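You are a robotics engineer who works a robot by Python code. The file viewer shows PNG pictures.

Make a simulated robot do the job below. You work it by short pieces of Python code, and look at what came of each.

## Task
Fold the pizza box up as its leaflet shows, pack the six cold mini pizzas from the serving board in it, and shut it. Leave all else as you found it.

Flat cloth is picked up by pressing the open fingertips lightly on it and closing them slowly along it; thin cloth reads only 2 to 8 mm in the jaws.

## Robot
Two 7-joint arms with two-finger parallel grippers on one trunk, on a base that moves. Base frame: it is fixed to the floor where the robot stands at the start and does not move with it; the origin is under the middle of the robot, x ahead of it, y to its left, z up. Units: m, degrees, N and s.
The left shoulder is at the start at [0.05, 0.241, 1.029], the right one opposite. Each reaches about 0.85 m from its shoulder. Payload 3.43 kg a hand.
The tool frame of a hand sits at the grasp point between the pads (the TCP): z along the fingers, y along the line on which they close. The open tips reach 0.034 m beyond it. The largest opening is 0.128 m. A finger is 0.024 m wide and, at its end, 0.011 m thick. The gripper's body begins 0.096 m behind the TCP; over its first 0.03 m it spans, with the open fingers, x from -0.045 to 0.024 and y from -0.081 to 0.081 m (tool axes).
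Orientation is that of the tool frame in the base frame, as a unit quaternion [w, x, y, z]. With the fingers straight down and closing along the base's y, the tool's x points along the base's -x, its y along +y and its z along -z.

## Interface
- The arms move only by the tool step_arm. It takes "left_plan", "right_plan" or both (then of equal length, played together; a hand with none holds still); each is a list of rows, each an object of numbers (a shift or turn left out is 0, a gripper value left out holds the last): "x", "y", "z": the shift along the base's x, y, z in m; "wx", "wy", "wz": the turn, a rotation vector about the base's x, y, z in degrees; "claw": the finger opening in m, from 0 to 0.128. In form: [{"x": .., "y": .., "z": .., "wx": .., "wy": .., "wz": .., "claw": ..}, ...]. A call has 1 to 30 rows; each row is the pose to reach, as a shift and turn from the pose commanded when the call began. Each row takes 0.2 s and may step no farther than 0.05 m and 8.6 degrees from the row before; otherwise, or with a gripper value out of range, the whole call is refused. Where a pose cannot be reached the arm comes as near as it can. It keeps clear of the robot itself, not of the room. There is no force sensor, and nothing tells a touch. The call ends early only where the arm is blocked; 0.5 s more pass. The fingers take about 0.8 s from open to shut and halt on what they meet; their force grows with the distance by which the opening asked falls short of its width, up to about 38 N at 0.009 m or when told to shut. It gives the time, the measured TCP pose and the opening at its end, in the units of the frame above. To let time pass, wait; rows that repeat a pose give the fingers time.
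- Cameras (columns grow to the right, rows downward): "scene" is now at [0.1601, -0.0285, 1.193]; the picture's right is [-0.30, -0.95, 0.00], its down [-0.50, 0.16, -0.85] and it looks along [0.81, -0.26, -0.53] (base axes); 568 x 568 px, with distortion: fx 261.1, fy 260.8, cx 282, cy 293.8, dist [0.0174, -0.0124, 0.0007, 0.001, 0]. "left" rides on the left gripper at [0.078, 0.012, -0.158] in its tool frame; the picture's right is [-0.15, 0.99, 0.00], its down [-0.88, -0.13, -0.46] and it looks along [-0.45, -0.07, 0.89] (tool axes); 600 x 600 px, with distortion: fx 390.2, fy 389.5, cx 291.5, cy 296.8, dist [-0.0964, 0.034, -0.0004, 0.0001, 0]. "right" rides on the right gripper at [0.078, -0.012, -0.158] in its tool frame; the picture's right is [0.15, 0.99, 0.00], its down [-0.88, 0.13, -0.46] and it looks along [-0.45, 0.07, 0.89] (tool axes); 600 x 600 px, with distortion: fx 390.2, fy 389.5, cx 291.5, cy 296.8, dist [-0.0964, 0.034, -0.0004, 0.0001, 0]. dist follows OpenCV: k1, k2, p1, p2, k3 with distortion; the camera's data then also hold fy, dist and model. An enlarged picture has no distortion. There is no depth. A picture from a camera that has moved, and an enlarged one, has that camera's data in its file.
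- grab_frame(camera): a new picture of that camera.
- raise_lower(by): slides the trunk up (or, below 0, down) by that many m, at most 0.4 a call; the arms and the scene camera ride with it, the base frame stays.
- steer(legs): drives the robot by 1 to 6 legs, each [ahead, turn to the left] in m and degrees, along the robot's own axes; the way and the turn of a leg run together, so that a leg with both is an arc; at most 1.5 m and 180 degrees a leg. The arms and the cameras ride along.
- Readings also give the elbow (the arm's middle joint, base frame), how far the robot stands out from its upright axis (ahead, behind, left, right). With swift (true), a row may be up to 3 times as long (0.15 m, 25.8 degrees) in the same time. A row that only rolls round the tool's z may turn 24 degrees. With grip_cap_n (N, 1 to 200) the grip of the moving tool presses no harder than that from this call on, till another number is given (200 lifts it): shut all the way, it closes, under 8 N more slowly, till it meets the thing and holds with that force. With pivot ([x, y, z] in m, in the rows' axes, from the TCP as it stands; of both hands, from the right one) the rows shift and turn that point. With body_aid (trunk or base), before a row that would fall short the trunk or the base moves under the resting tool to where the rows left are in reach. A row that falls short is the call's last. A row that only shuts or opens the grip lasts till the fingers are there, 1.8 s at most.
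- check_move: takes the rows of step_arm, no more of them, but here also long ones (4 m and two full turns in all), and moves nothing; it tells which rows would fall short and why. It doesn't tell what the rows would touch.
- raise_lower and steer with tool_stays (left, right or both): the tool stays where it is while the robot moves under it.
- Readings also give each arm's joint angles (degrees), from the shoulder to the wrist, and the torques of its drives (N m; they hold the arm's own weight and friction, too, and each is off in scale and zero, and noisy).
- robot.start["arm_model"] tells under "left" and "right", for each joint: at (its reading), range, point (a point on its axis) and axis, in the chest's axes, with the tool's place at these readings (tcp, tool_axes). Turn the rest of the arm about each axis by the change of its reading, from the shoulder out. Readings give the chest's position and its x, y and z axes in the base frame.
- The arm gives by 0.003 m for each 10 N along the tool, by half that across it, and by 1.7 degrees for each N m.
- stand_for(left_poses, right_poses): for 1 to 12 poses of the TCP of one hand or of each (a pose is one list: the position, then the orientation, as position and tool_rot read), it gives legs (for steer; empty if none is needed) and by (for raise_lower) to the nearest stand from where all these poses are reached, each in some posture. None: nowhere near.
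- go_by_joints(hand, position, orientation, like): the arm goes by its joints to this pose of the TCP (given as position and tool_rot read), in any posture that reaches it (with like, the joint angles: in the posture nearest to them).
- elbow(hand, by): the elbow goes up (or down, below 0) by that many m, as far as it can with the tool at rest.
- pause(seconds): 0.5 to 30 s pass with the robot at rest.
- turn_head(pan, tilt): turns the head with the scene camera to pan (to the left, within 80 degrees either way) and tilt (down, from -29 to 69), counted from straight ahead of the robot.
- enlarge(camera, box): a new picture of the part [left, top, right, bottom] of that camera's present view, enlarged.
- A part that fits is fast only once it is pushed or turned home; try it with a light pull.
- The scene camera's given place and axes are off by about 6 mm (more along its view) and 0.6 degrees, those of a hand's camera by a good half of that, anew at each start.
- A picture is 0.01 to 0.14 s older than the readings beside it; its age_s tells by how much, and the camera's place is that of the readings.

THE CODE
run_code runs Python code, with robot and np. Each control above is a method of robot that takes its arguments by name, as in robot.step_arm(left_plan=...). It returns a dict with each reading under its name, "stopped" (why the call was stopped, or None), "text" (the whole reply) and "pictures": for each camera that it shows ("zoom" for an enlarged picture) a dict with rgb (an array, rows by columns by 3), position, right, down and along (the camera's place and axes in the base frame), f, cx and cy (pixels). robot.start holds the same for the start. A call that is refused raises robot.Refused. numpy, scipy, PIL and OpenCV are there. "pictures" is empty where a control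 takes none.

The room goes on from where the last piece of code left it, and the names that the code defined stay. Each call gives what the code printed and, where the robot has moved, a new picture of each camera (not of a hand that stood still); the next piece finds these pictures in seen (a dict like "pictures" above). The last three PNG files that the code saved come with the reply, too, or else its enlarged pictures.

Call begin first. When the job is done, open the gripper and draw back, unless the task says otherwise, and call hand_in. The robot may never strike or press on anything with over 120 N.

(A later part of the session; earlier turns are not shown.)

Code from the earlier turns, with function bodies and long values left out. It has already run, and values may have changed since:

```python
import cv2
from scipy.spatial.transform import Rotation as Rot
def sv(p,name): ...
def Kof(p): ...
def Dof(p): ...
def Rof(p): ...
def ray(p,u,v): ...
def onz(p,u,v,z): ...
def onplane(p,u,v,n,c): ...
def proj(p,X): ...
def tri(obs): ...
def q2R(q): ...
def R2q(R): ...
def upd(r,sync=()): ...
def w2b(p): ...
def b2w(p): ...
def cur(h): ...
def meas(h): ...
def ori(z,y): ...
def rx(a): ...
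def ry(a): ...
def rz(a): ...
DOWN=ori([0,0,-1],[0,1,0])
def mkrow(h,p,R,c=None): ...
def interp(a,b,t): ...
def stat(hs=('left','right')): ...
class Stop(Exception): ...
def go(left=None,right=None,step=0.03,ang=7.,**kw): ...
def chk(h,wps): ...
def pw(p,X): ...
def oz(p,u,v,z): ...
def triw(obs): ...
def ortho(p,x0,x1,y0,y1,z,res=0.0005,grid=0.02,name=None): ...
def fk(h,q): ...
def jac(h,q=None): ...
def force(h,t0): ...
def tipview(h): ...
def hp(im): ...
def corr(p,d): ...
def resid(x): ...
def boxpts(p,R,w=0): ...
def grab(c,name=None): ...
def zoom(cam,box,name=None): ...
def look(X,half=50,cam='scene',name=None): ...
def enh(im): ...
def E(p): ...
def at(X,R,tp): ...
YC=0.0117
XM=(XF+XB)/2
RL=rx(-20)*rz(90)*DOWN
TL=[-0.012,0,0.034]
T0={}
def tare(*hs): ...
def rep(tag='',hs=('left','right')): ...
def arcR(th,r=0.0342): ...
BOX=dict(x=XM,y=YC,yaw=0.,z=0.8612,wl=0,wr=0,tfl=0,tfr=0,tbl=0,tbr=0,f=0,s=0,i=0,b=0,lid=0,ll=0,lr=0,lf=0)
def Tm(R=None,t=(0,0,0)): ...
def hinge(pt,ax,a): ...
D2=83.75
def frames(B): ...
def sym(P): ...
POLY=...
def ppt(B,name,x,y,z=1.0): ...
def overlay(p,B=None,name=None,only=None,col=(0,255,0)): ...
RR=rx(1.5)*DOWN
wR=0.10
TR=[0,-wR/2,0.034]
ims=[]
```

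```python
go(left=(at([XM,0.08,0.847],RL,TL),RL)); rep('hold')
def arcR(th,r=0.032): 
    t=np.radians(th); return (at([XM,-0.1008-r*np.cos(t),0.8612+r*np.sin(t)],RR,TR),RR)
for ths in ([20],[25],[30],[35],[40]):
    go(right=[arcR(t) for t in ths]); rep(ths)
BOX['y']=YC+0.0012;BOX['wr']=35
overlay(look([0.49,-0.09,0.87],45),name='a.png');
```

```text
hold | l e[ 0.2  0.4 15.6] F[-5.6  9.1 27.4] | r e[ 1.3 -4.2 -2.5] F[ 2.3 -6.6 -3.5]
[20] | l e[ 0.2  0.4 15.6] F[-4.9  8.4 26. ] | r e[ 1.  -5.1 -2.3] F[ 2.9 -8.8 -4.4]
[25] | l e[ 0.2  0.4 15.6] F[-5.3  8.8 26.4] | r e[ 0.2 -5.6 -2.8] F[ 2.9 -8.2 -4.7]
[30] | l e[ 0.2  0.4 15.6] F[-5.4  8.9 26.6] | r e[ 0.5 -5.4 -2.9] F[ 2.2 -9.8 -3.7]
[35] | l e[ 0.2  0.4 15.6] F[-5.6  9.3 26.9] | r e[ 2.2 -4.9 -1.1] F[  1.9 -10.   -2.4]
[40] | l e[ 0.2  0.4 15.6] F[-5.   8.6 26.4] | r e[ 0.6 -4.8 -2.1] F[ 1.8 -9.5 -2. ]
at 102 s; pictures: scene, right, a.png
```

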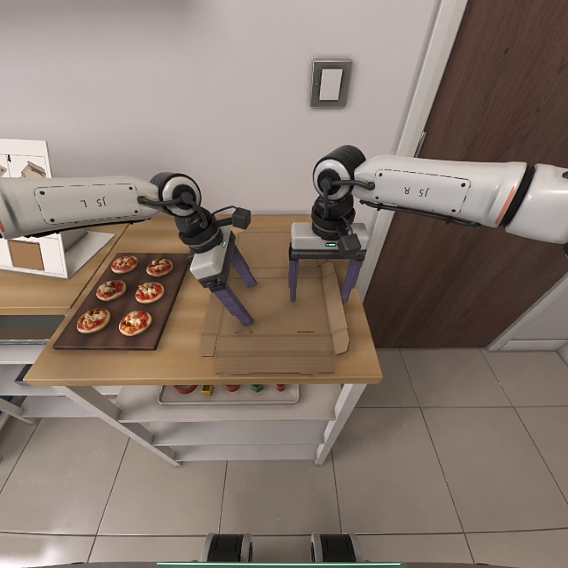

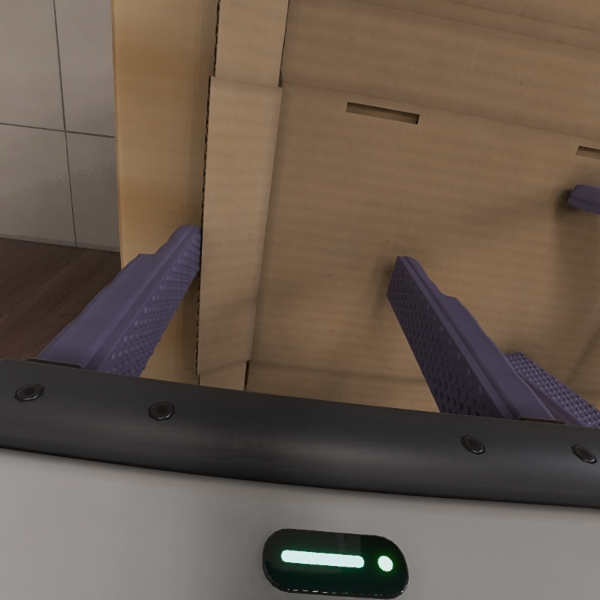

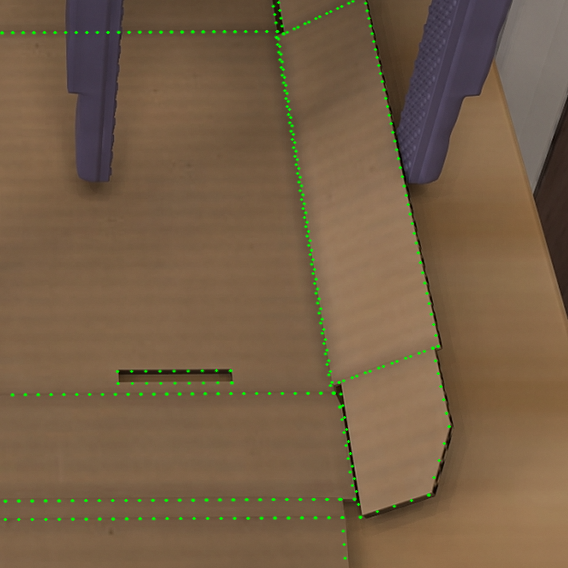

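```python
def pR(y,z): return (at([XM,y,z],RR,TR),RR)
for y,z in [(-0.1220,0.8845),(-0.118,0.887),(-0.113,0.889),(-0.108,0.890),(-0.103,0.890),(-0.099,0.890)]:
    go(right=pR(y,z),step=0.003); rep((y,z))
BOX['wr']=90
overlay(look([0.49,-0.09,0.87],45),name='a.png');
for y in (-0.104,-0.109,-0.114,-0.119,-0.126,-0.135):
    go(right=pR(y,0.890),step=0.003); rep(y)
BOX['wr']=60
overlay(look([0.49,-0.09,0.87],45),name='b.png');
```

```text
(-0.122, 0.8845) | l e[ 0.2  0.4 15.6] F[-4.3  8.4 25.3] | r e[ 1.7 -4.8  0.7] F[ 1.6 -9.7  0.4]
(-0.118, 0.887) | l e[ 0.2  0.5 15.6] F[-4.6  8.9 26.1] | r e[ 0.3 -5.2  2. ] F[  0.8 -10.    2.6]
(-0.113, 0.889) | l e[ 0.2  0.5 15.6] F[-3.9  8.1 25.3] | r e[ 1.8 -4.4  4.3] F[-0.9 -9.4  5. ]
(-0.108, 0.89) | l e[ 0.2  0.5 15.6] F[-3.3  6.8 24.3] | r e[ 0.8 -3.4  1.3] F[-0.6 -5.6  4.1]
(-0.103, 0.89) | l e[ 0.2  0.5 15.6] F[-3.7  7.4 24.8] | r e[ 1.8 -1.2  1.2] F[-0.8 -5.3  2.8]
(-0.099, 0.89) | l e[ 0.2  0.5 15.6] F[-3.   6.7 23.9] | r e[-0.3 -1.4  0.8] F[ 0.8 -4.8  0.6]
-0.104 | l e[ 0.2  0.5 15.6] F[-4.6  8.  26. ] | r e[-0.7 -0.2  0.6] F[-0.1 -1.9  1.5]
-0.109 | l e[ 0.2  0.5 15.6] F[-4.1  7.2 25. ] | r e[0.2 0.6 1.4] F[ 1.4 -1.3 -1.4]
-0.114 | l e[ 0.2  0.5 15.6] F[-4.7  7.6 25.9] | r e[ 0.7  0.5 -0.3] F[ 0.2 -0.7 -1.6]
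-0.119 | l e[ 0.2  0.5 15.6] F[-3.9  7.2 25.3] | r e[-1.6  1.  -1.6] F[-0.7 -0.6 -0.6]
-0.126 | l e[ 0.2  0.5 15.6] F[-4.   7.1 25.3] | r e[ 0.6 -0.4  0.1] F[ 0.4  0.8 -0.1]
-0.135 | l e[ 0.2  0.4 15.6] F[-3.6  6.9 24.9] | r e[ 1.3  0.5 -0.1] F[ 0.9  1.3 -2.2]
at 112 s; pictures: scene, right, a.png, b.png
```

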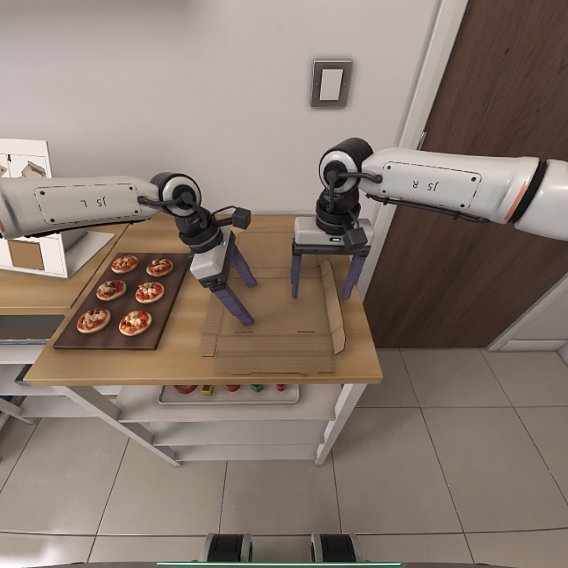

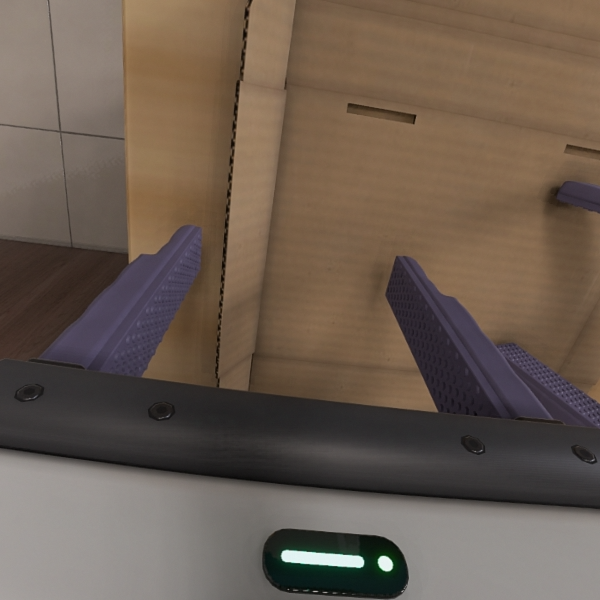

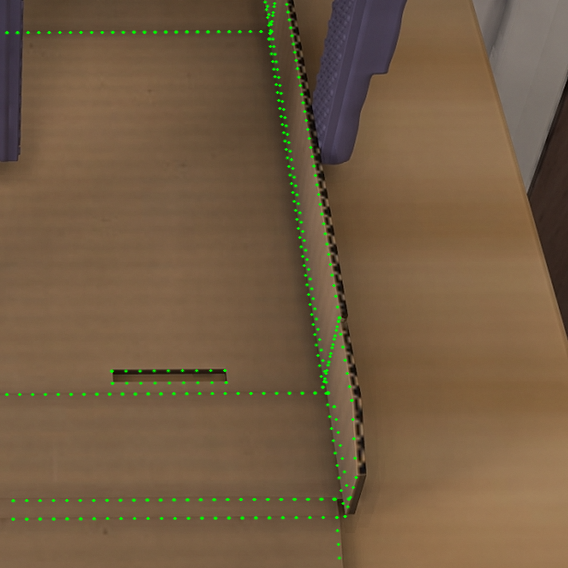

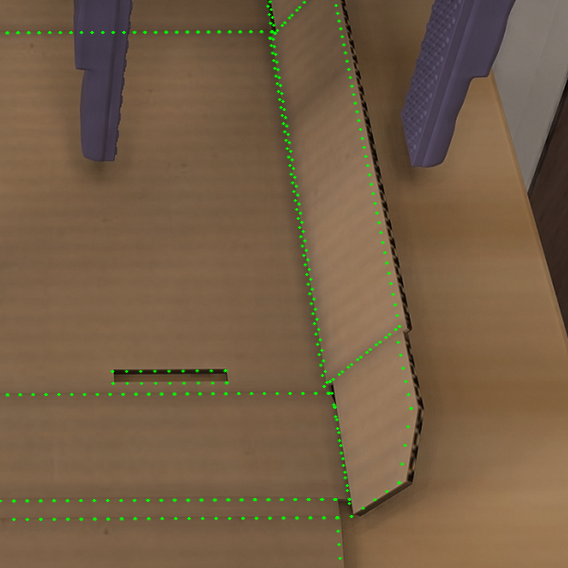

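```python
from scipy.ndimage import map_coordinates, gaussian_filter
EDGE={'wl':('wl',(-75,151.4),(75,151.4)),'wr':('wr',(-75,-151.4),(75,-151.4)),
 'tfl':('tfl',(-85,149.6),(-109,149.6)),'tfr':('tfr',(-85,-149.6),(-109,-149.6)),'tbl':('tbl',(85,149.6),(109,149.6)),'tbr':('tbr',(85,-149.6),(109,-149.6)),
 'll':('ll',(163,139.3),(260,139.3)),'lr':('lr',(163,-139.3),(260,-139.3)),'lf':('lf',(311,-90),(311,90)),'i':('i',(-164.5,-42),(-164.5,42))}
def scan(p,key,lo,hi,edge=None,B=None,setit=True):
    B=dict(B or BOX); n,a,b=EDGE[edge or key] if not isinstance(edge,tuple) else edge
    g=gaussian_filter(cv2.cvtColor(p['rgb'],cv2.COLOR_RGB2GRAY).astype(float),1.0)
    pts=np.linspace(a,b,80); A=np.arange(lo,hi,0.5); sc=[]
    for t in A:
        B[key]=t; X=(frames(B)[n]@np.c_[pts,np.zeros(80),np.ones(80)].T).T[:,:3]/1000
        uv=pw(p,X); v=map_coordinates(g,[uv[:,1],uv[:,0]],order=1,cval=np.nan); sc.append(np.nanmean(v))
    sc=np.array(sc); d=sc-gaussian_filter(sc,10,mode='nearest'); k=np.nanargmin(d)
    if setit: BOX[key]=float(A[k])
    return float(A[k]),round(float(d[k]),1)
print('before',scan(look([0.52,-0.10,0.88],50),'wr',30,150))
go(right=[pR(-0.12,0.889),pR(-0.10,0.890),pR(-0.090,0.888),pR(-0.083,0.8855)],step=0.003); rep()
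p=look([0.52,-0.10,0.88],50); print('pressed',scan(p,'wr',90,150)); overlay(p,name='a.png')
go(right=[pR(-0.10,0.889),pR(-0.118,0.889)],step=0.004)
p=look([0.52,-0.10,0.88],50); print('free',scan(p,'wr',50,150)); overlay(p,name='b.png')
upd(robot.pause(seconds=10));p=look([0.52,-0.10,0.88],50); print('free 10 s later',scan(p,'wr',50,150))
```

```text
before (55.5, -39.0)
 | l e[ 0.3  0.4 15.6] F[-3.2  6.9 24.3] | r e[ 0.5 -1.9  0.7] F[-0.9 -6.5  2.4]
pressed (125.5, -10.9)
free (80.0, -35.0)
free 10 s later (79.5, -35.0)
at 129 s; pictures: scene, right, a.png, b.png
```

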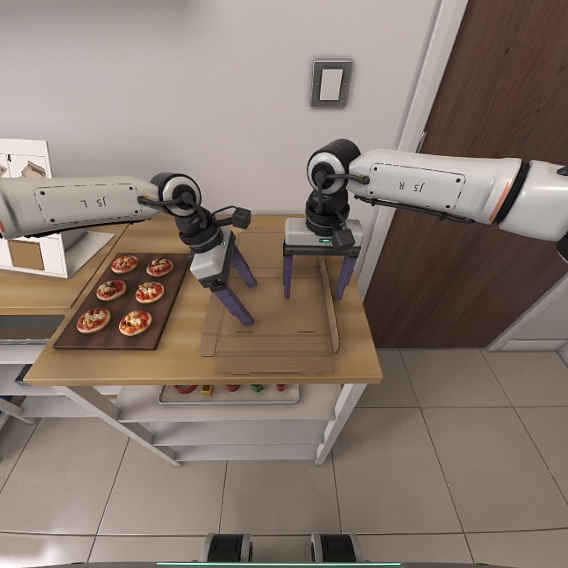

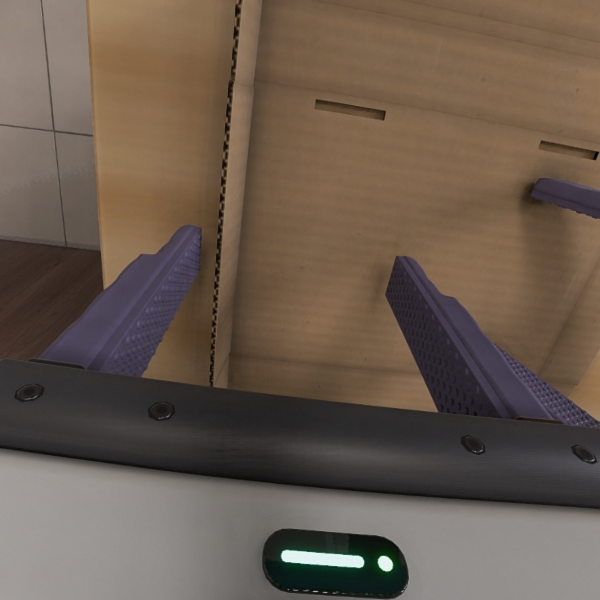

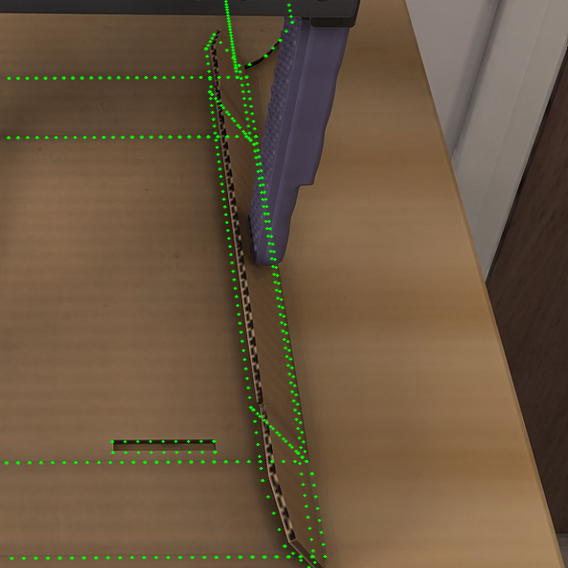

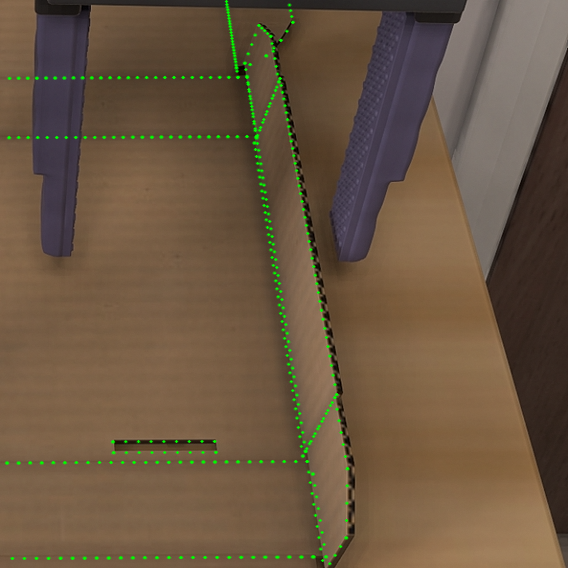

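```python
def wr_cycle(hold,yz=(-0.083,0.8855)):
    go(right=[pR(-0.10,0.890),pR(-0.090,0.888),pR(*yz)],step=0.004); rep(hs=['right'])
    a=scan(look([0.52,-0.10,0.88],50),'wr',90,160)
    if hold: upd(robot.pause(seconds=hold)); rep(hs=['right'])
    go(right=[pR(-0.10,0.889),pR(-0.118,0.889)],step=0.005)
    print(hold,a,scan(look([0.52,-0.10,0.88],50),'wr',50,150))
import time;t=time.time()
wr_cycle(0); wr_cycle(30); print(time.time()-t)
```

```text
| r e[ 0.5 -2.1  0. ] F[-0.  -5.7  1.1]
0 (127.0, -11.1) (84.0, -34.5)
 | r e[ 0.3 -3.1 -1.3] F[-0.4 -5.9 -0.1]
 | r e[ 0.2 -1.  -1.2] F[ 0.2 -4.  -0.8]
30 (127.0, -11.1) (98.5, -20.8)
39.08499097824097
at 168 s; pictures: scene, 233_zoom.png, 236_zoom.png, 240_zoom.png
```

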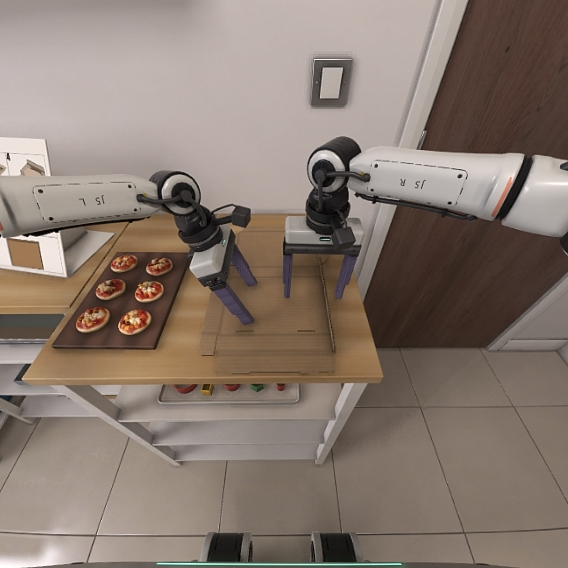

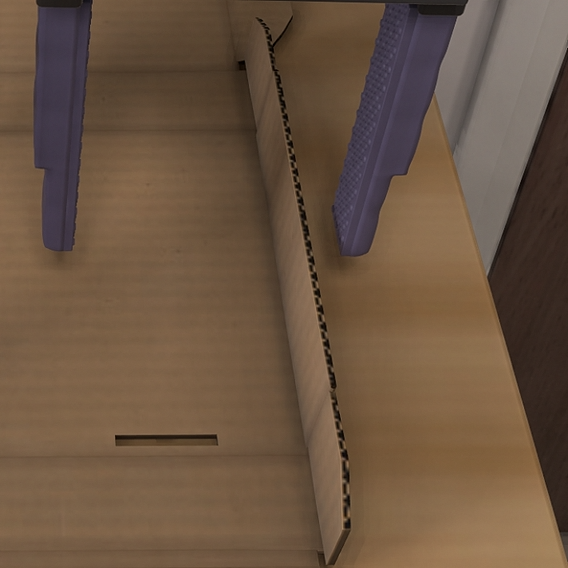

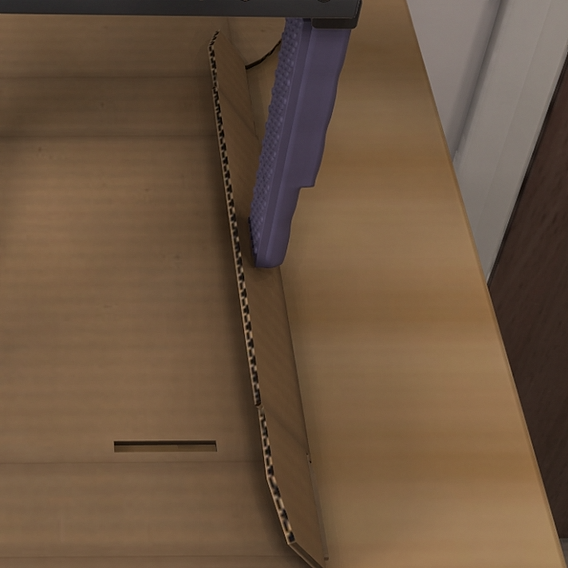

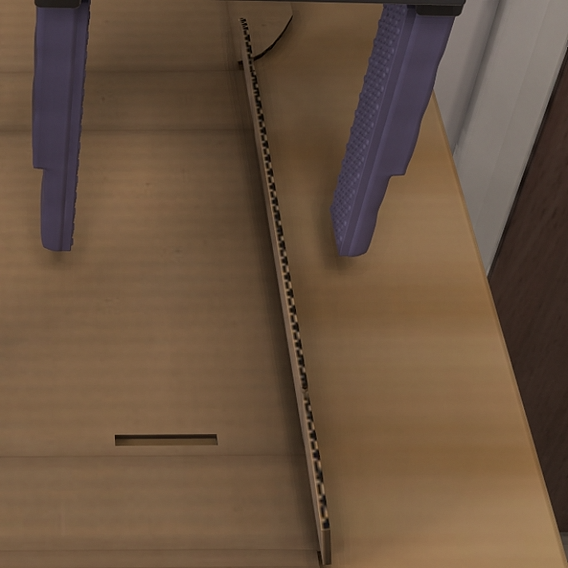

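```python
go(right=pR(-0.125,0.93),left=(at([XM,0.08,0.93],RL,TL),RL),step=0.015)
print(scan(look([0.52,-0.10,0.88],50),'wr',50,150))
RH=rx(20)*rz(-90)*DOWN
RE=rx(-1.5)*DOWN; TE=[0,0.05,0.034]
def pL(y,z): return (at([XM,y,z],RE,TE),RE)
go(left=pL(0.172,0.93))
go(right=(at([XM,-0.050,0.93],RH,TL),RH))
go(left=pL(0.172,0.872),right=(at([XM,-0.050,0.872],RH,TL),RH),step=0.02)
stat()
p=look([0.50,0.01,0.87],85); print(scan(p,'wr',50,150)); overlay(p,name='a.png');
overlay(look([0.47,0.12,0.87],35),name='b.png');
```

```text
(98.5, -23.1)
left p [0.5374 0.1244 0.9094] err mm [-0.9  1.5  2.1] rot err [ 0.  -0.1  0. ] z [ 0.   -0.03 -1.  ] y [-0.    1.   -0.03] w 0.1 q [96.6, 24.2, -105.9, 78.1, -80.2, 77.2, -127.9]
right p [ 0.5386 -0.0488  0.907 ] err mm [ 0.3  1.5 -1.1] rot err [-0.  -0.   0.1] z [ 0.    0.34 -0.94] y [1. 0. 0.] w 0.0999 q [88.7, 24.7, -96.5, 76.8, -76.3, 67.6, -41.4]
(98.5, -7.8)
at 178 s; pictures: scene, right, left, a.png, b.png
```

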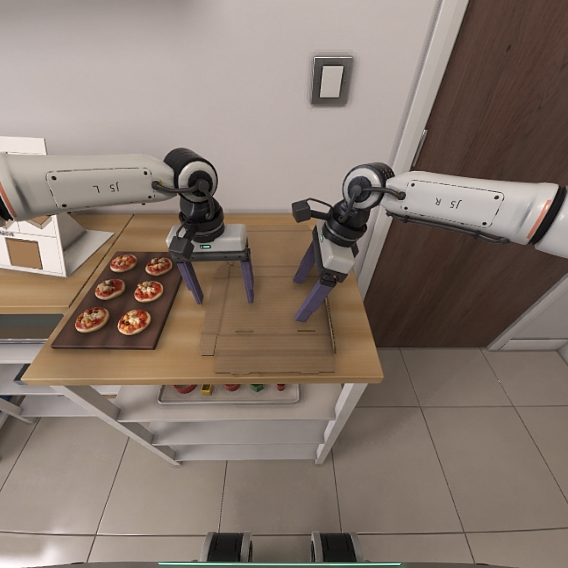

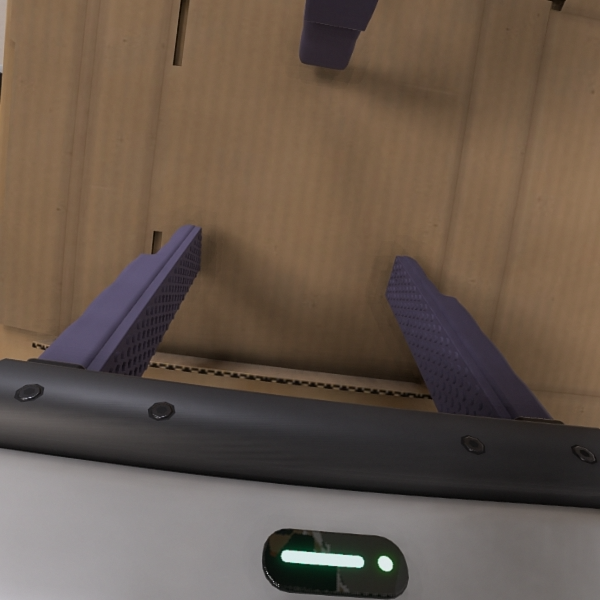

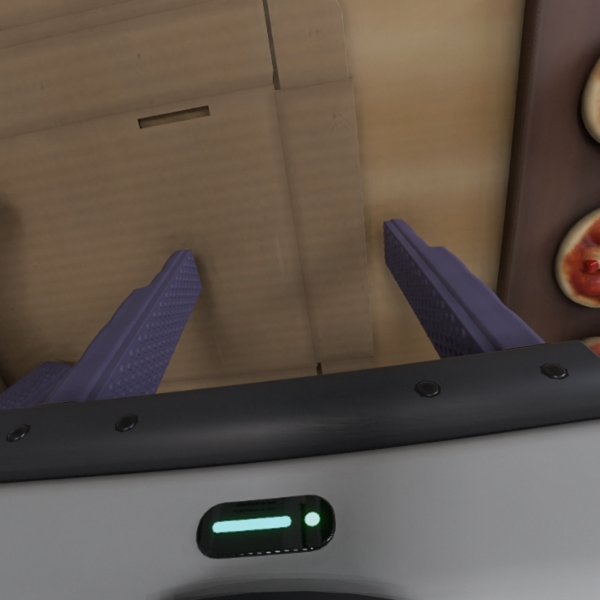

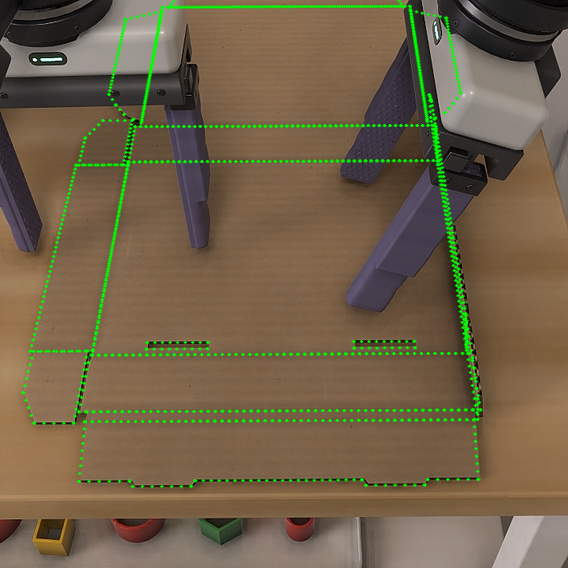

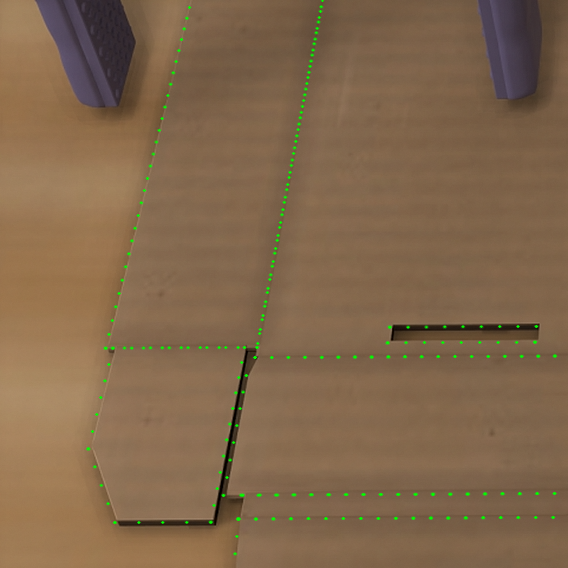

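```python
BOX['y']=YC+0.0005
tare()
go(right=(at([XM,-0.050,0.849],RH,TL),RH),left=pL(0.169,0.863),step=0.004); tare('left')
go(left=pL(0.167,0.859),step=0.002); rep('down')
for y,z in [(0.162,0.859),(0.157,0.859),(0.157,0.863),(0.157,0.867),(0.1565,0.870)]:
    go(left=pL(y,z),step=0.002); rep((y,z))
def arcL(th,r=0.032): 
    t=np.radians(th); return pL(0.1252+r*np.cos(t),0.8612+r*np.sin(t))
for t in (20,25,30,35,40):
    go(left=arcL(t)); rep(t,['left'])
BOX['wl']=35
overlay(look([0.49,0.11,0.87],45),name='a.png');
```

```text
down | l e[-2.2  0.3  0. ] F[ 0.1  0.8 -0. ] | r e[ 0.7  0.  13.1] F[-3.  -6.4 24.4]
(0.162, 0.859) | l e[-1.6  4.4  2. ] F[-0.2  6.   1.2] | r e[ 0.7  0.1 13.1] F[-4.1 -7.4 24.6]
(0.157, 0.859) | l e[-1.   7.1  1.2] F[ 1.  11.2  1.2] | r e[ 0.7  0.1 13.1] F[-3.2 -7.7 24.3]
(0.157, 0.863) | l e[0.4 6.1 1.3] F[-0.6 11.  -2.1] | r e[ 0.7  0.1 13.1] F[-3.1 -7.2 24. ]
(0.157, 0.867) | l e[-0.6  6.5 -0.6] F[-0.5 10.4 -3.2] | r e[ 0.7  0.  13.1] F[-3.2 -7.4 24.1]
(0.1565, 0.87) | l e[-1.6  6.7  0. ] F[ 1.7  9.5 -3.8] | r e[ 0.8  0.1 13.1] F[-3.2 -6.9 23.7]
20 | l e[-1.8 -2.   1.1] F[ 0.6  0.2 -0.1]
25 | l e[-1.2 -0.4  1.8] F[-0.1  0.9 -0.8]
30 | l e[-0.9  0.4  1. ] F[ 0.6  0.1 -1.3]
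35 | l e[-2.3  0.6  1.2] F[ 0.4  0.4 -1.1]
40 | l e[-0.8 -1.3  1.6] F[ 0.   0.4 -1.1]
at 188 s; pictures: scene, right, left, a.png
```

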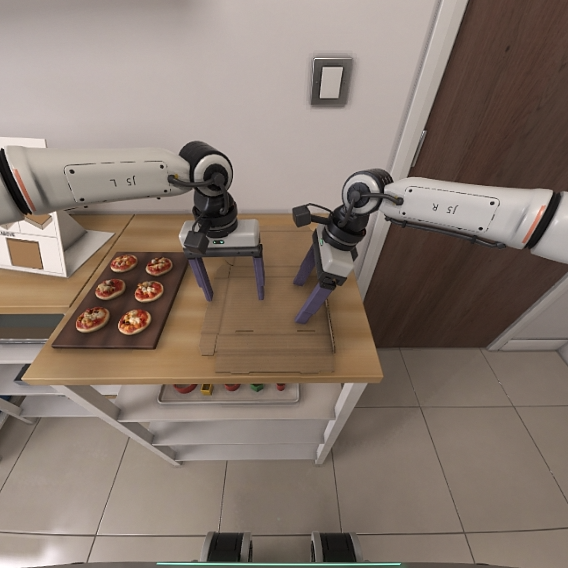

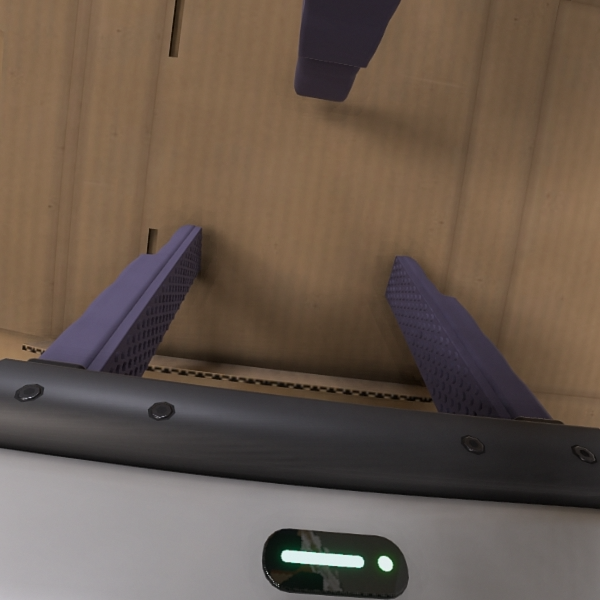

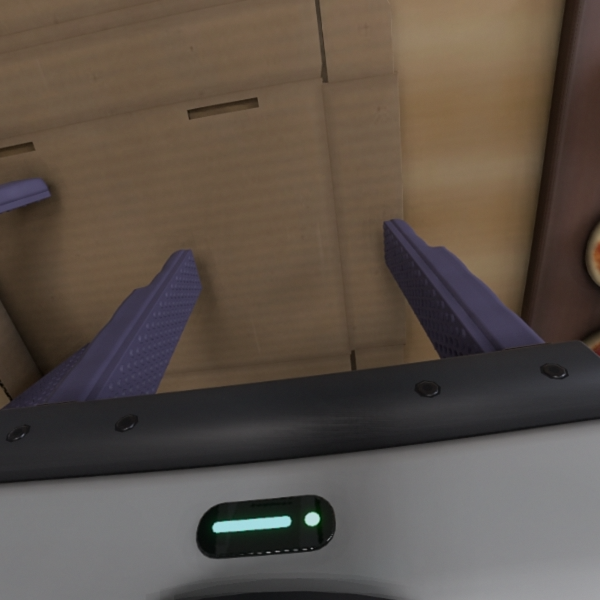

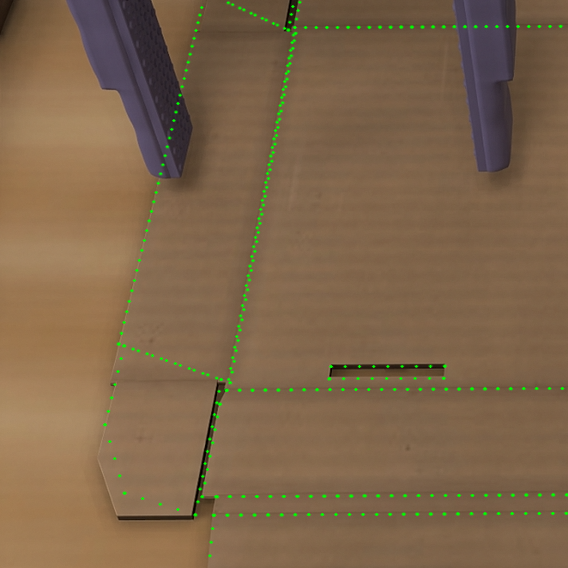

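```python
go(left=[pL(0.169,0.885),pL(0.169,0.864)],step=0.008)
go(left=pL(0.167,0.858),step=0.002); rep('down')
for y,z in [(0.162,0.858),(0.156,0.858),(0.156,0.863),(0.156,0.868)]:
    go(left=pL(y,z),step=0.002); rep((y,z))
BOX['wl']=10
overlay(look([0.47,0.13,0.87],30),name='a.png');
upd(robot.pause(seconds=8)); rep()
overlay(look([0.47,0.13,0.87],30),name='b.png');
```

```text
down | l e[-1.2 -0.4  2.2] F[ 0.9  0.6 -0.1] | r e[ 0.8  0.1 13.1] F[-3.1 -6.9 24.2]
(0.162, 0.858) | l e[-0.6  2.6  1.6] F[ 0.7  5.3 -0. ] | r e[ 0.9  0.2 13.1] F[-2.6 -6.1 23.7]
(0.156, 0.858) | l e[0.2 8.7 1.5] F[-2.2 15.3  4.5] | r e[ 0.9  0.3 13.1] F[-2.3 -7.9 23.8]
(0.156, 0.863) | l e[-1.5  7.8  0.7] F[-0.3 10.5 -2.1] | r e[ 0.9  0.1 13.1] F[-3.4 -6.8 24.3]
(0.156, 0.868) | l e[ 0.2  7.2 -0.7] F[-1.6 10.6 -1.8] | r e[ 1.  -0.  13.1] F[-3.  -7.3 24.3]
 | l e[ 0.3  7.  -0.7] F[ 0.2 10.1 -2.1] | r e[ 1.1 -0.2 13.1] F[-2.8 -8.2 24.3]
at 202 s; pictures: scene, left, a.png, b.png
```

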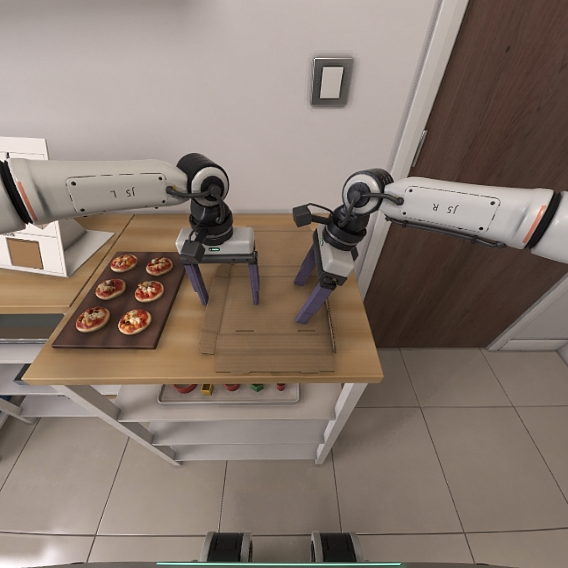

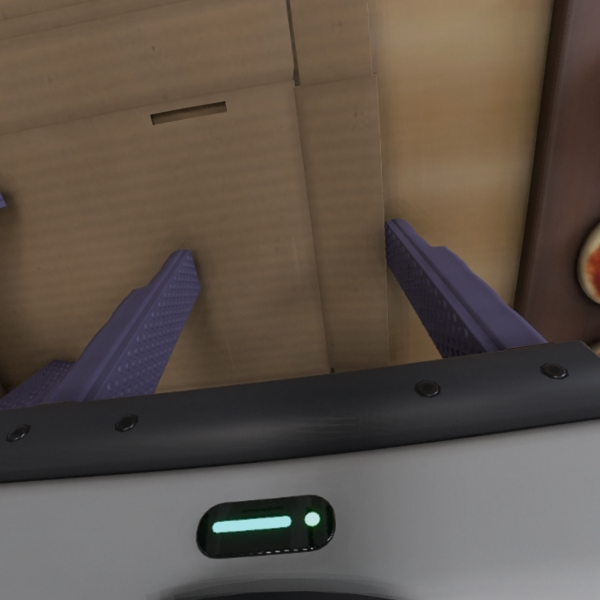

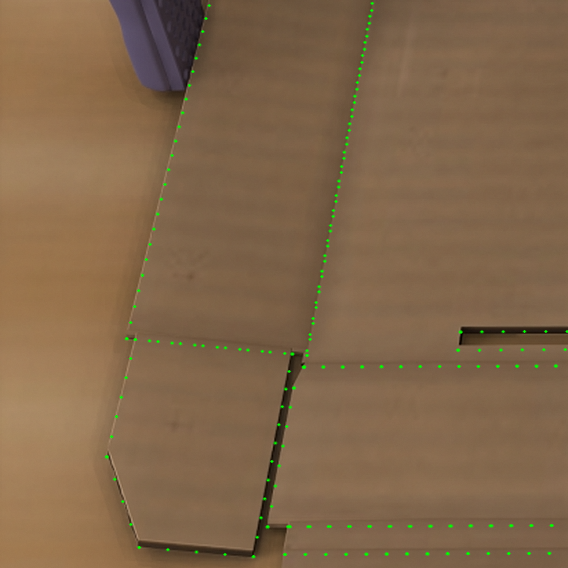

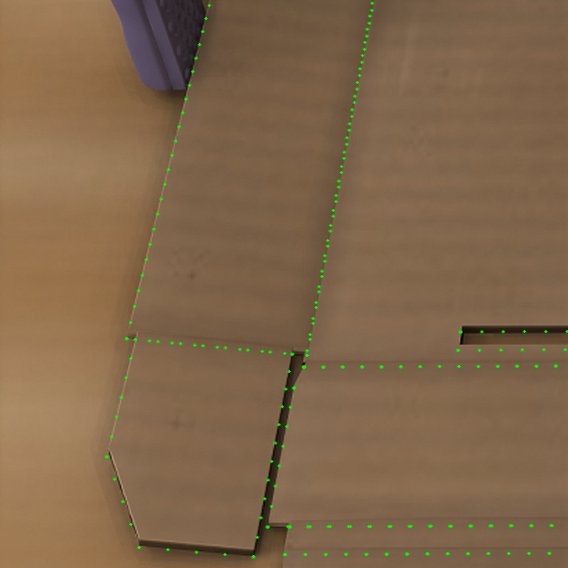

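```python
def arcL(th,r=0.029): 
    t=np.radians(th); return pL(0.1250+r*np.cos(t),0.8612+r*np.sin(t))
for t in (18,23,28,34,40):
    go(left=arcL(t)); rep(t,['left'])
    if force('left',T0['left'])[1]<3: print('lost');break
BOX['wl']=30
overlay(look([0.49,0.11,0.87],45),name='a.png');
```

```text
18 | l e[ 0.8  8.6 -1.4] F[-0.7 14.5 -2.3]
23 | l e[ 0.3  9.  -0.3] F[ 0.5 14.9 -2.2]
28 | l e[-0.6 -0.9  1.9] F[ 1.2 -0.4 -1.7]
lost
at 204 s; pictures: scene, left, a.png
```

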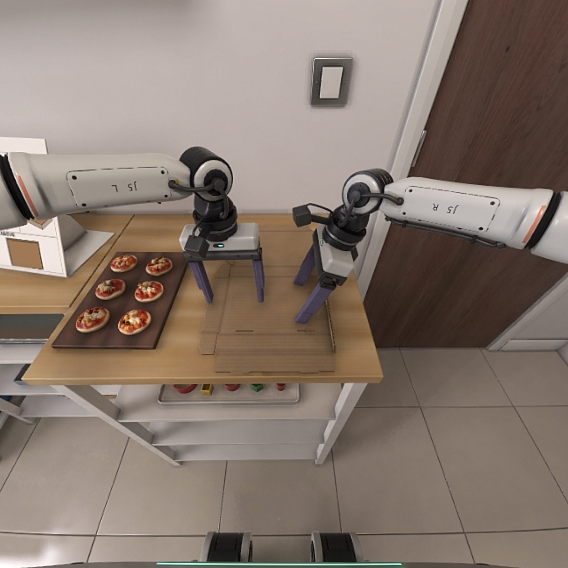

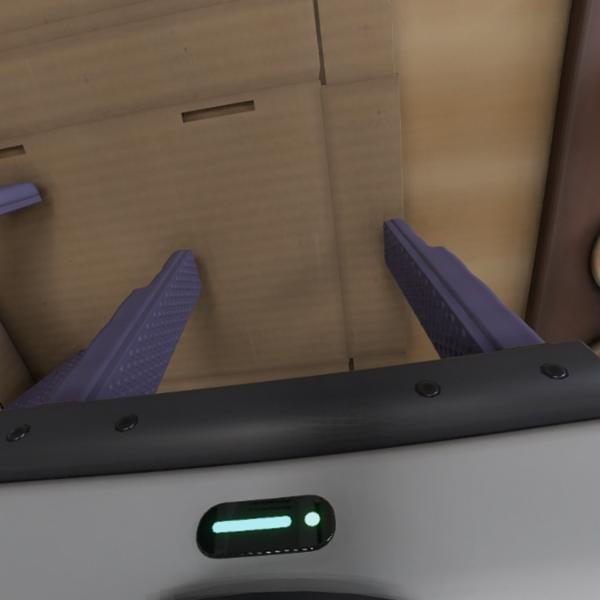

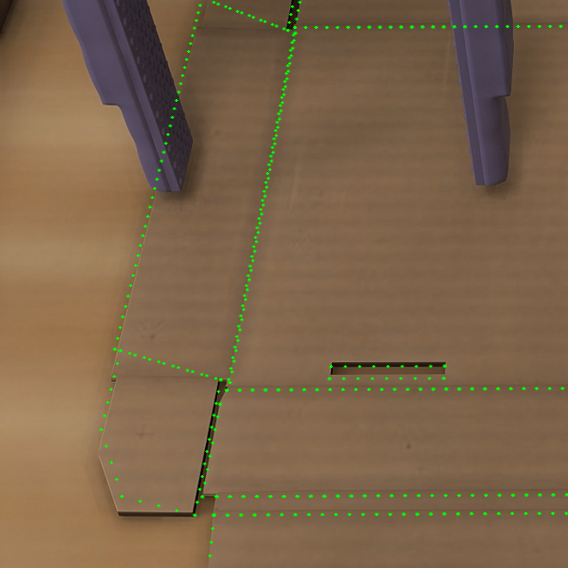

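```python
def rep(tag='',hs=('left','right')):
    s=str(tag)
    for h in hs:
        e=(meas(h)[0]-cur(h)[0])*1000; w=(meas(h)[1]*cur(h)[1].inv()).as_rotvec(degrees=True)
        s+=f' | {h[0]} e{np.round(e,1)} w{np.round(w,1)} F{np.round(force(h,T0[h]),1)}'
    print(s)
RE=rx(-4)*DOWN; TE=[0,0.035,0.034]
go(left=[pL(0.170,0.885)+(0.07,),pL(0.170,0.864)],step=0.006); tare('left')
for z in (0.861,0.859,0.857):
    go(left=pL(0.167,z),step=0.002); rep(z,['left'])
for y,z in [(0.162,0.857),(0.157,0.857),(0.157,0.862),(0.157,0.868)]:
    go(left=pL(y,z),step=0.002); rep((y,z),['left'])
look([XM-0.012,0.163,0.868],50,'left','a.png')
look([XM-0.012,0.163,0.868],16,'scene','b.png');
```

```text
0.861 | l e[-0.9  0.6  1.4] w[-0.1 -0.1  0.1] F[-0.3  0.9  0.6]
0.859 | l e[-1.3 -0.3  3.2] w[-0.1  0.   0.1] F[-0.6  0.8  0.9]
0.857 | l e[-1.3 -0.3  5.2] w[-0.1 -0.1  0.1] F[-1.2  1.9  5. ]
(0.162, 0.857) | l e[-2.2  1.6  3. ] w[0.7 0.1 0.1] F[-1.4  5.2  5. ]
(0.157, 0.857) | l e[0.3 7.3 2.4] w[ 1.1 -0.2  0.3] F[ 0.3 11.1  4.4]
(0.157, 0.862) | l e[-0.6  5.7 -0.4] w[ 0.9 -0.2  0.3] F[ 1.8 10.3 -1.9]
(0.157, 0.868) | l e[-1.2  6.1 -2. ] w[ 0.9 -0.   0.3] F[ 1.7  9.6 -1.9]
at 213 s; pictures: scene, left, a.png, b.png
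```

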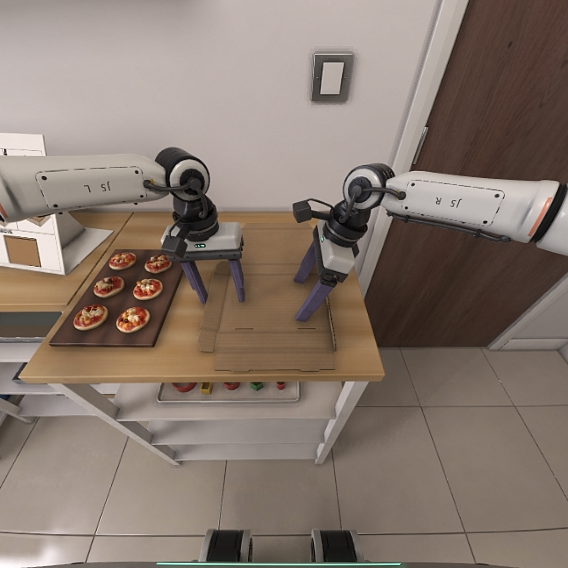

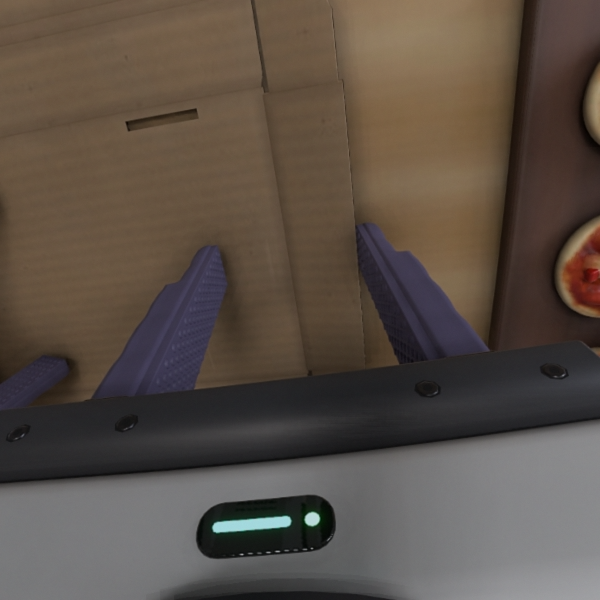

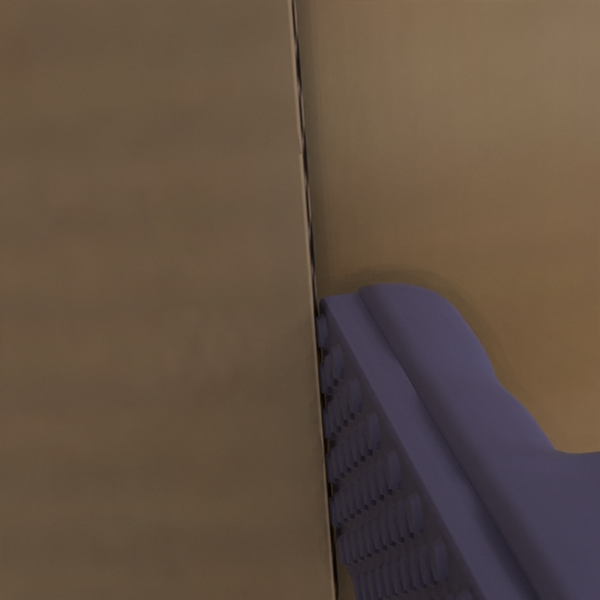

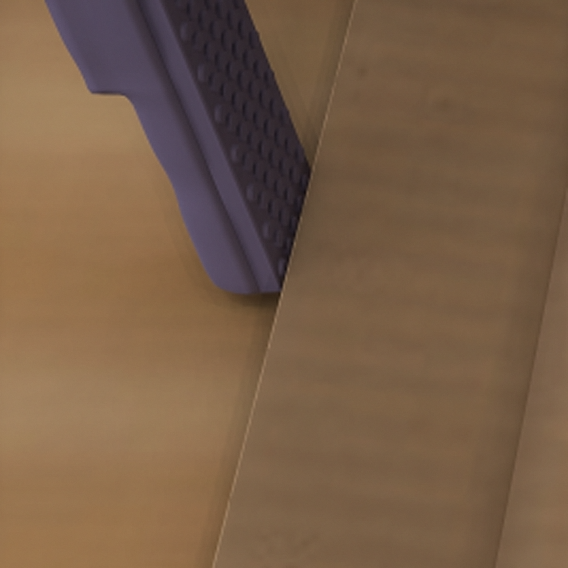

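```python
for t in (17,22,27,33,40):
    go(left=arcL(t,0.0305)); rep(t,['left'])
    if force('left',T0['left'])[1]<3: print('lost');break
BOX['wl']=30
overlay(look([0.49,0.11,0.87],45),name='a.png');
```

```text
17 | l e[-0.2  7.5 -0.3] w[1.1 0.  0.3] F[-1.3 13.5 -1.1]
22 | l e[ 1.3  7.7 -1.6] w[ 1.5 -0.   0.3] F[-1.5 14.7 -0.9]
27 | l e[-0.4  7.6 -1.2] w[ 1.5 -0.   0.3] F[-1.7 14.8 -0.6]
33 | l e[ 0.1  8.3 -0.3] w[ 1.5 -0.   0.3] F[-1.6 14.1 -0.3]
40 | l e[0.  7.  0.5] w[ 1.3 -0.1  0.3] F[-0.5 14.5  2.2]
at 215 s; pictures: scene, left, a.png
```

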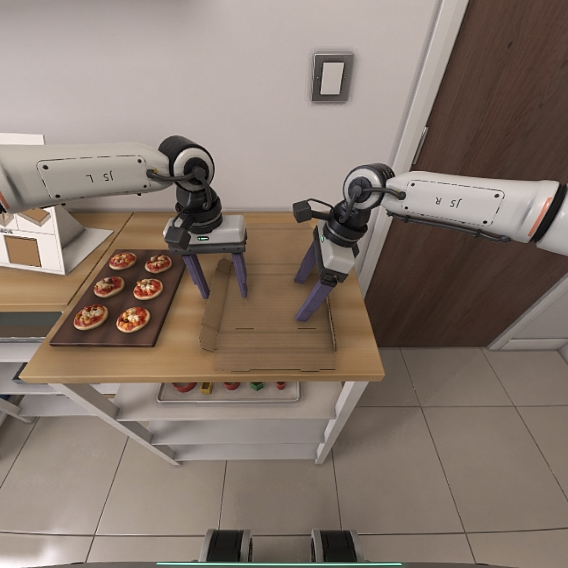

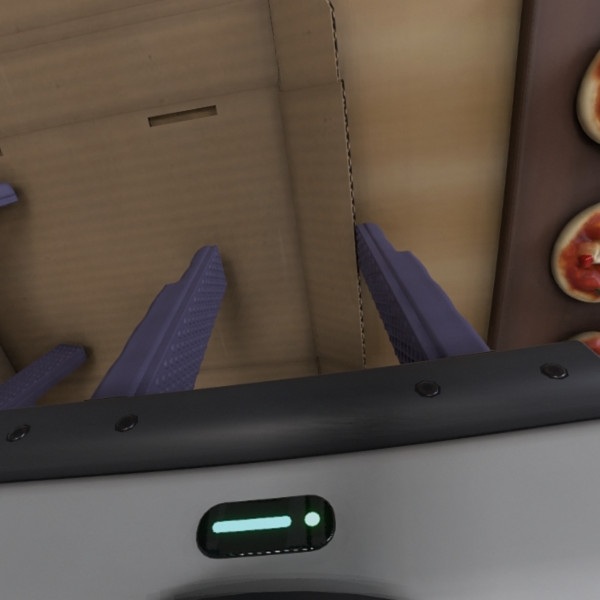

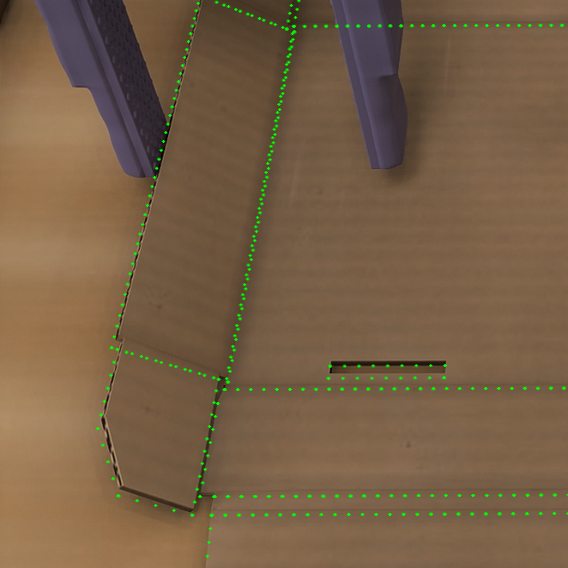

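```python
from scipy.optimize import minimize
def fitbase(p,slots=(1,-1),rng=0.004,yr=1.5,setit=True):
    g=gaussian_filter(cv2.cvtColor(p['rgb'],cv2.COLOR_RGB2GRAY).astype(float),1.0)
    pts=[];w=[]
    for s in slots:
        for y in np.arange(45,81.1,1.0): pts+= [(-74.9,s*y,0),(-72.2,s*y,1),(-82,s*y,1)]; w+=[1,-.6,-.4]
        for y in (41,42,43,82.8,83.8,84.8): pts.append((-74.9,s*y,0)); w.append(-2)
        for y in (46,47,48,77.8,78.8,79.8): pts.append((-74.9,s*y,0)); w.append(2)
    pts=np.array(pts)/1000;w=np.array(w)
    def sc(v):
        X=rz(v[2]).apply(pts)+[v[0]/1000,v[1]/1000,BOX['z']]; uv=pw(p,X)
        return (map_coordinates(g,[uv[:,1],uv[:,0]],order=1,mode='nearest')*w).sum()/len(slots)/37
    v0=np.array([BOX['x']*1000,BOX['y']*1000,BOX['yaw']]); r=rng*1000
    c=[v0+[a,b,cc] for a in np.arange(-r,r+.1,1) for b in np.arange(-r,r+.1,2) for cc in (np.arange(-yr,yr+.01,0.75) if len(slots)>1 else [0])]
    v=min(c,key=sc)
    if len(slots)>1: v=minimize(sc,v,method='Nelder-Mead',options=dict(initial_simplex=v+np.vstack([[0,0,0],np.diag([.5,.5,.3])]))).x
    else: v=np.r_[minimize(lambda u:sc([u[0],u[1],v[2]]),v[:2],method='Nelder-Mead',options=dict(initial_simplex=v[:2]+np.array([[0,0],[.5,0],[0,.5]]))).x,v[2]]
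    if setit: BOX.update(x=v[0]/1000,y=v[1]/1000,yaw=v[2])
    return np.round(v,2),round(sc(v),1)
Y=lambda d:0.1250+d
for y,z in [(0.021,0.8835),(0.017,0.886),(0.012,0.888),(0.007,0.889),(0.002,0.890),(-0.002,0.890)]:
    go(left=pL(Y(y),z),step=0.003); rep((y,z),['left'])
go(left=[pL(Y(-0.011),0.888),pL(Y(-0.018),0.8855)],step=0.003); rep()
p=look([0.50,0.03,0.88],75); print(fitbase(p),scan(p,'wl',90,160))
upd(robot.pause(seconds=6))
go(left=[pL(Y(0),0.889),pL(Y(0.02),0.889)],step=0.005)
p=look([0.50,0.03,0.88],75); print(fitbase(p),scan(p,'wl',60,120)); overlay(p,name='a.png');
```

```text
(0.021, 0.8835) | l e[-1.2  6.4  1.1] w[ 1.3 -0.1  0.3] F[-0.6 14.3  4.1]
(0.017, 0.886) | l e[-0.1  6.7  2.1] w[ 1.2 -0.1  0.3] F[-0.9 13.6  7.1]
(0.012, 0.888) | l e[-0.7  2.1  2.7] w[ 0.9 -0.2  0.2] F[0.  7.2 4.7]
(0.007, 0.889) | l e[-2.3  2.1  2.6] w[ 0.5 -0.1  0.1] F[-1.4  6.5  3.7]
(0.002, 0.89) | l e[-1.7  2.5  1.3] w[ 0.4 -0.   0.2] F[-1.8  6.1  3.6]
(-0.002, 0.89) | l e[-1.6  1.9  2. ] w[0.6 0.1 0.2] F[-1.6  5.9  3.2]
 | l e[-0.7  2.4  0.6] w[0.6 0.1 0.2] F[-1.6  5.7  3.7] | r e[ 2.5 -0.5 14.3] w[-0.   0.  -0.1] F[-2.2 -7.1 23.6]
(array([539.84,  12.01,  -0.07]), np.float64(-75.8)) (125.0, -20.2)
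(array([539.9 ,  12.19,  -0.07]), np.float64(-76.6)) (98.0, -20.1)
at 230 s; pictures: scene, left, a.png
```

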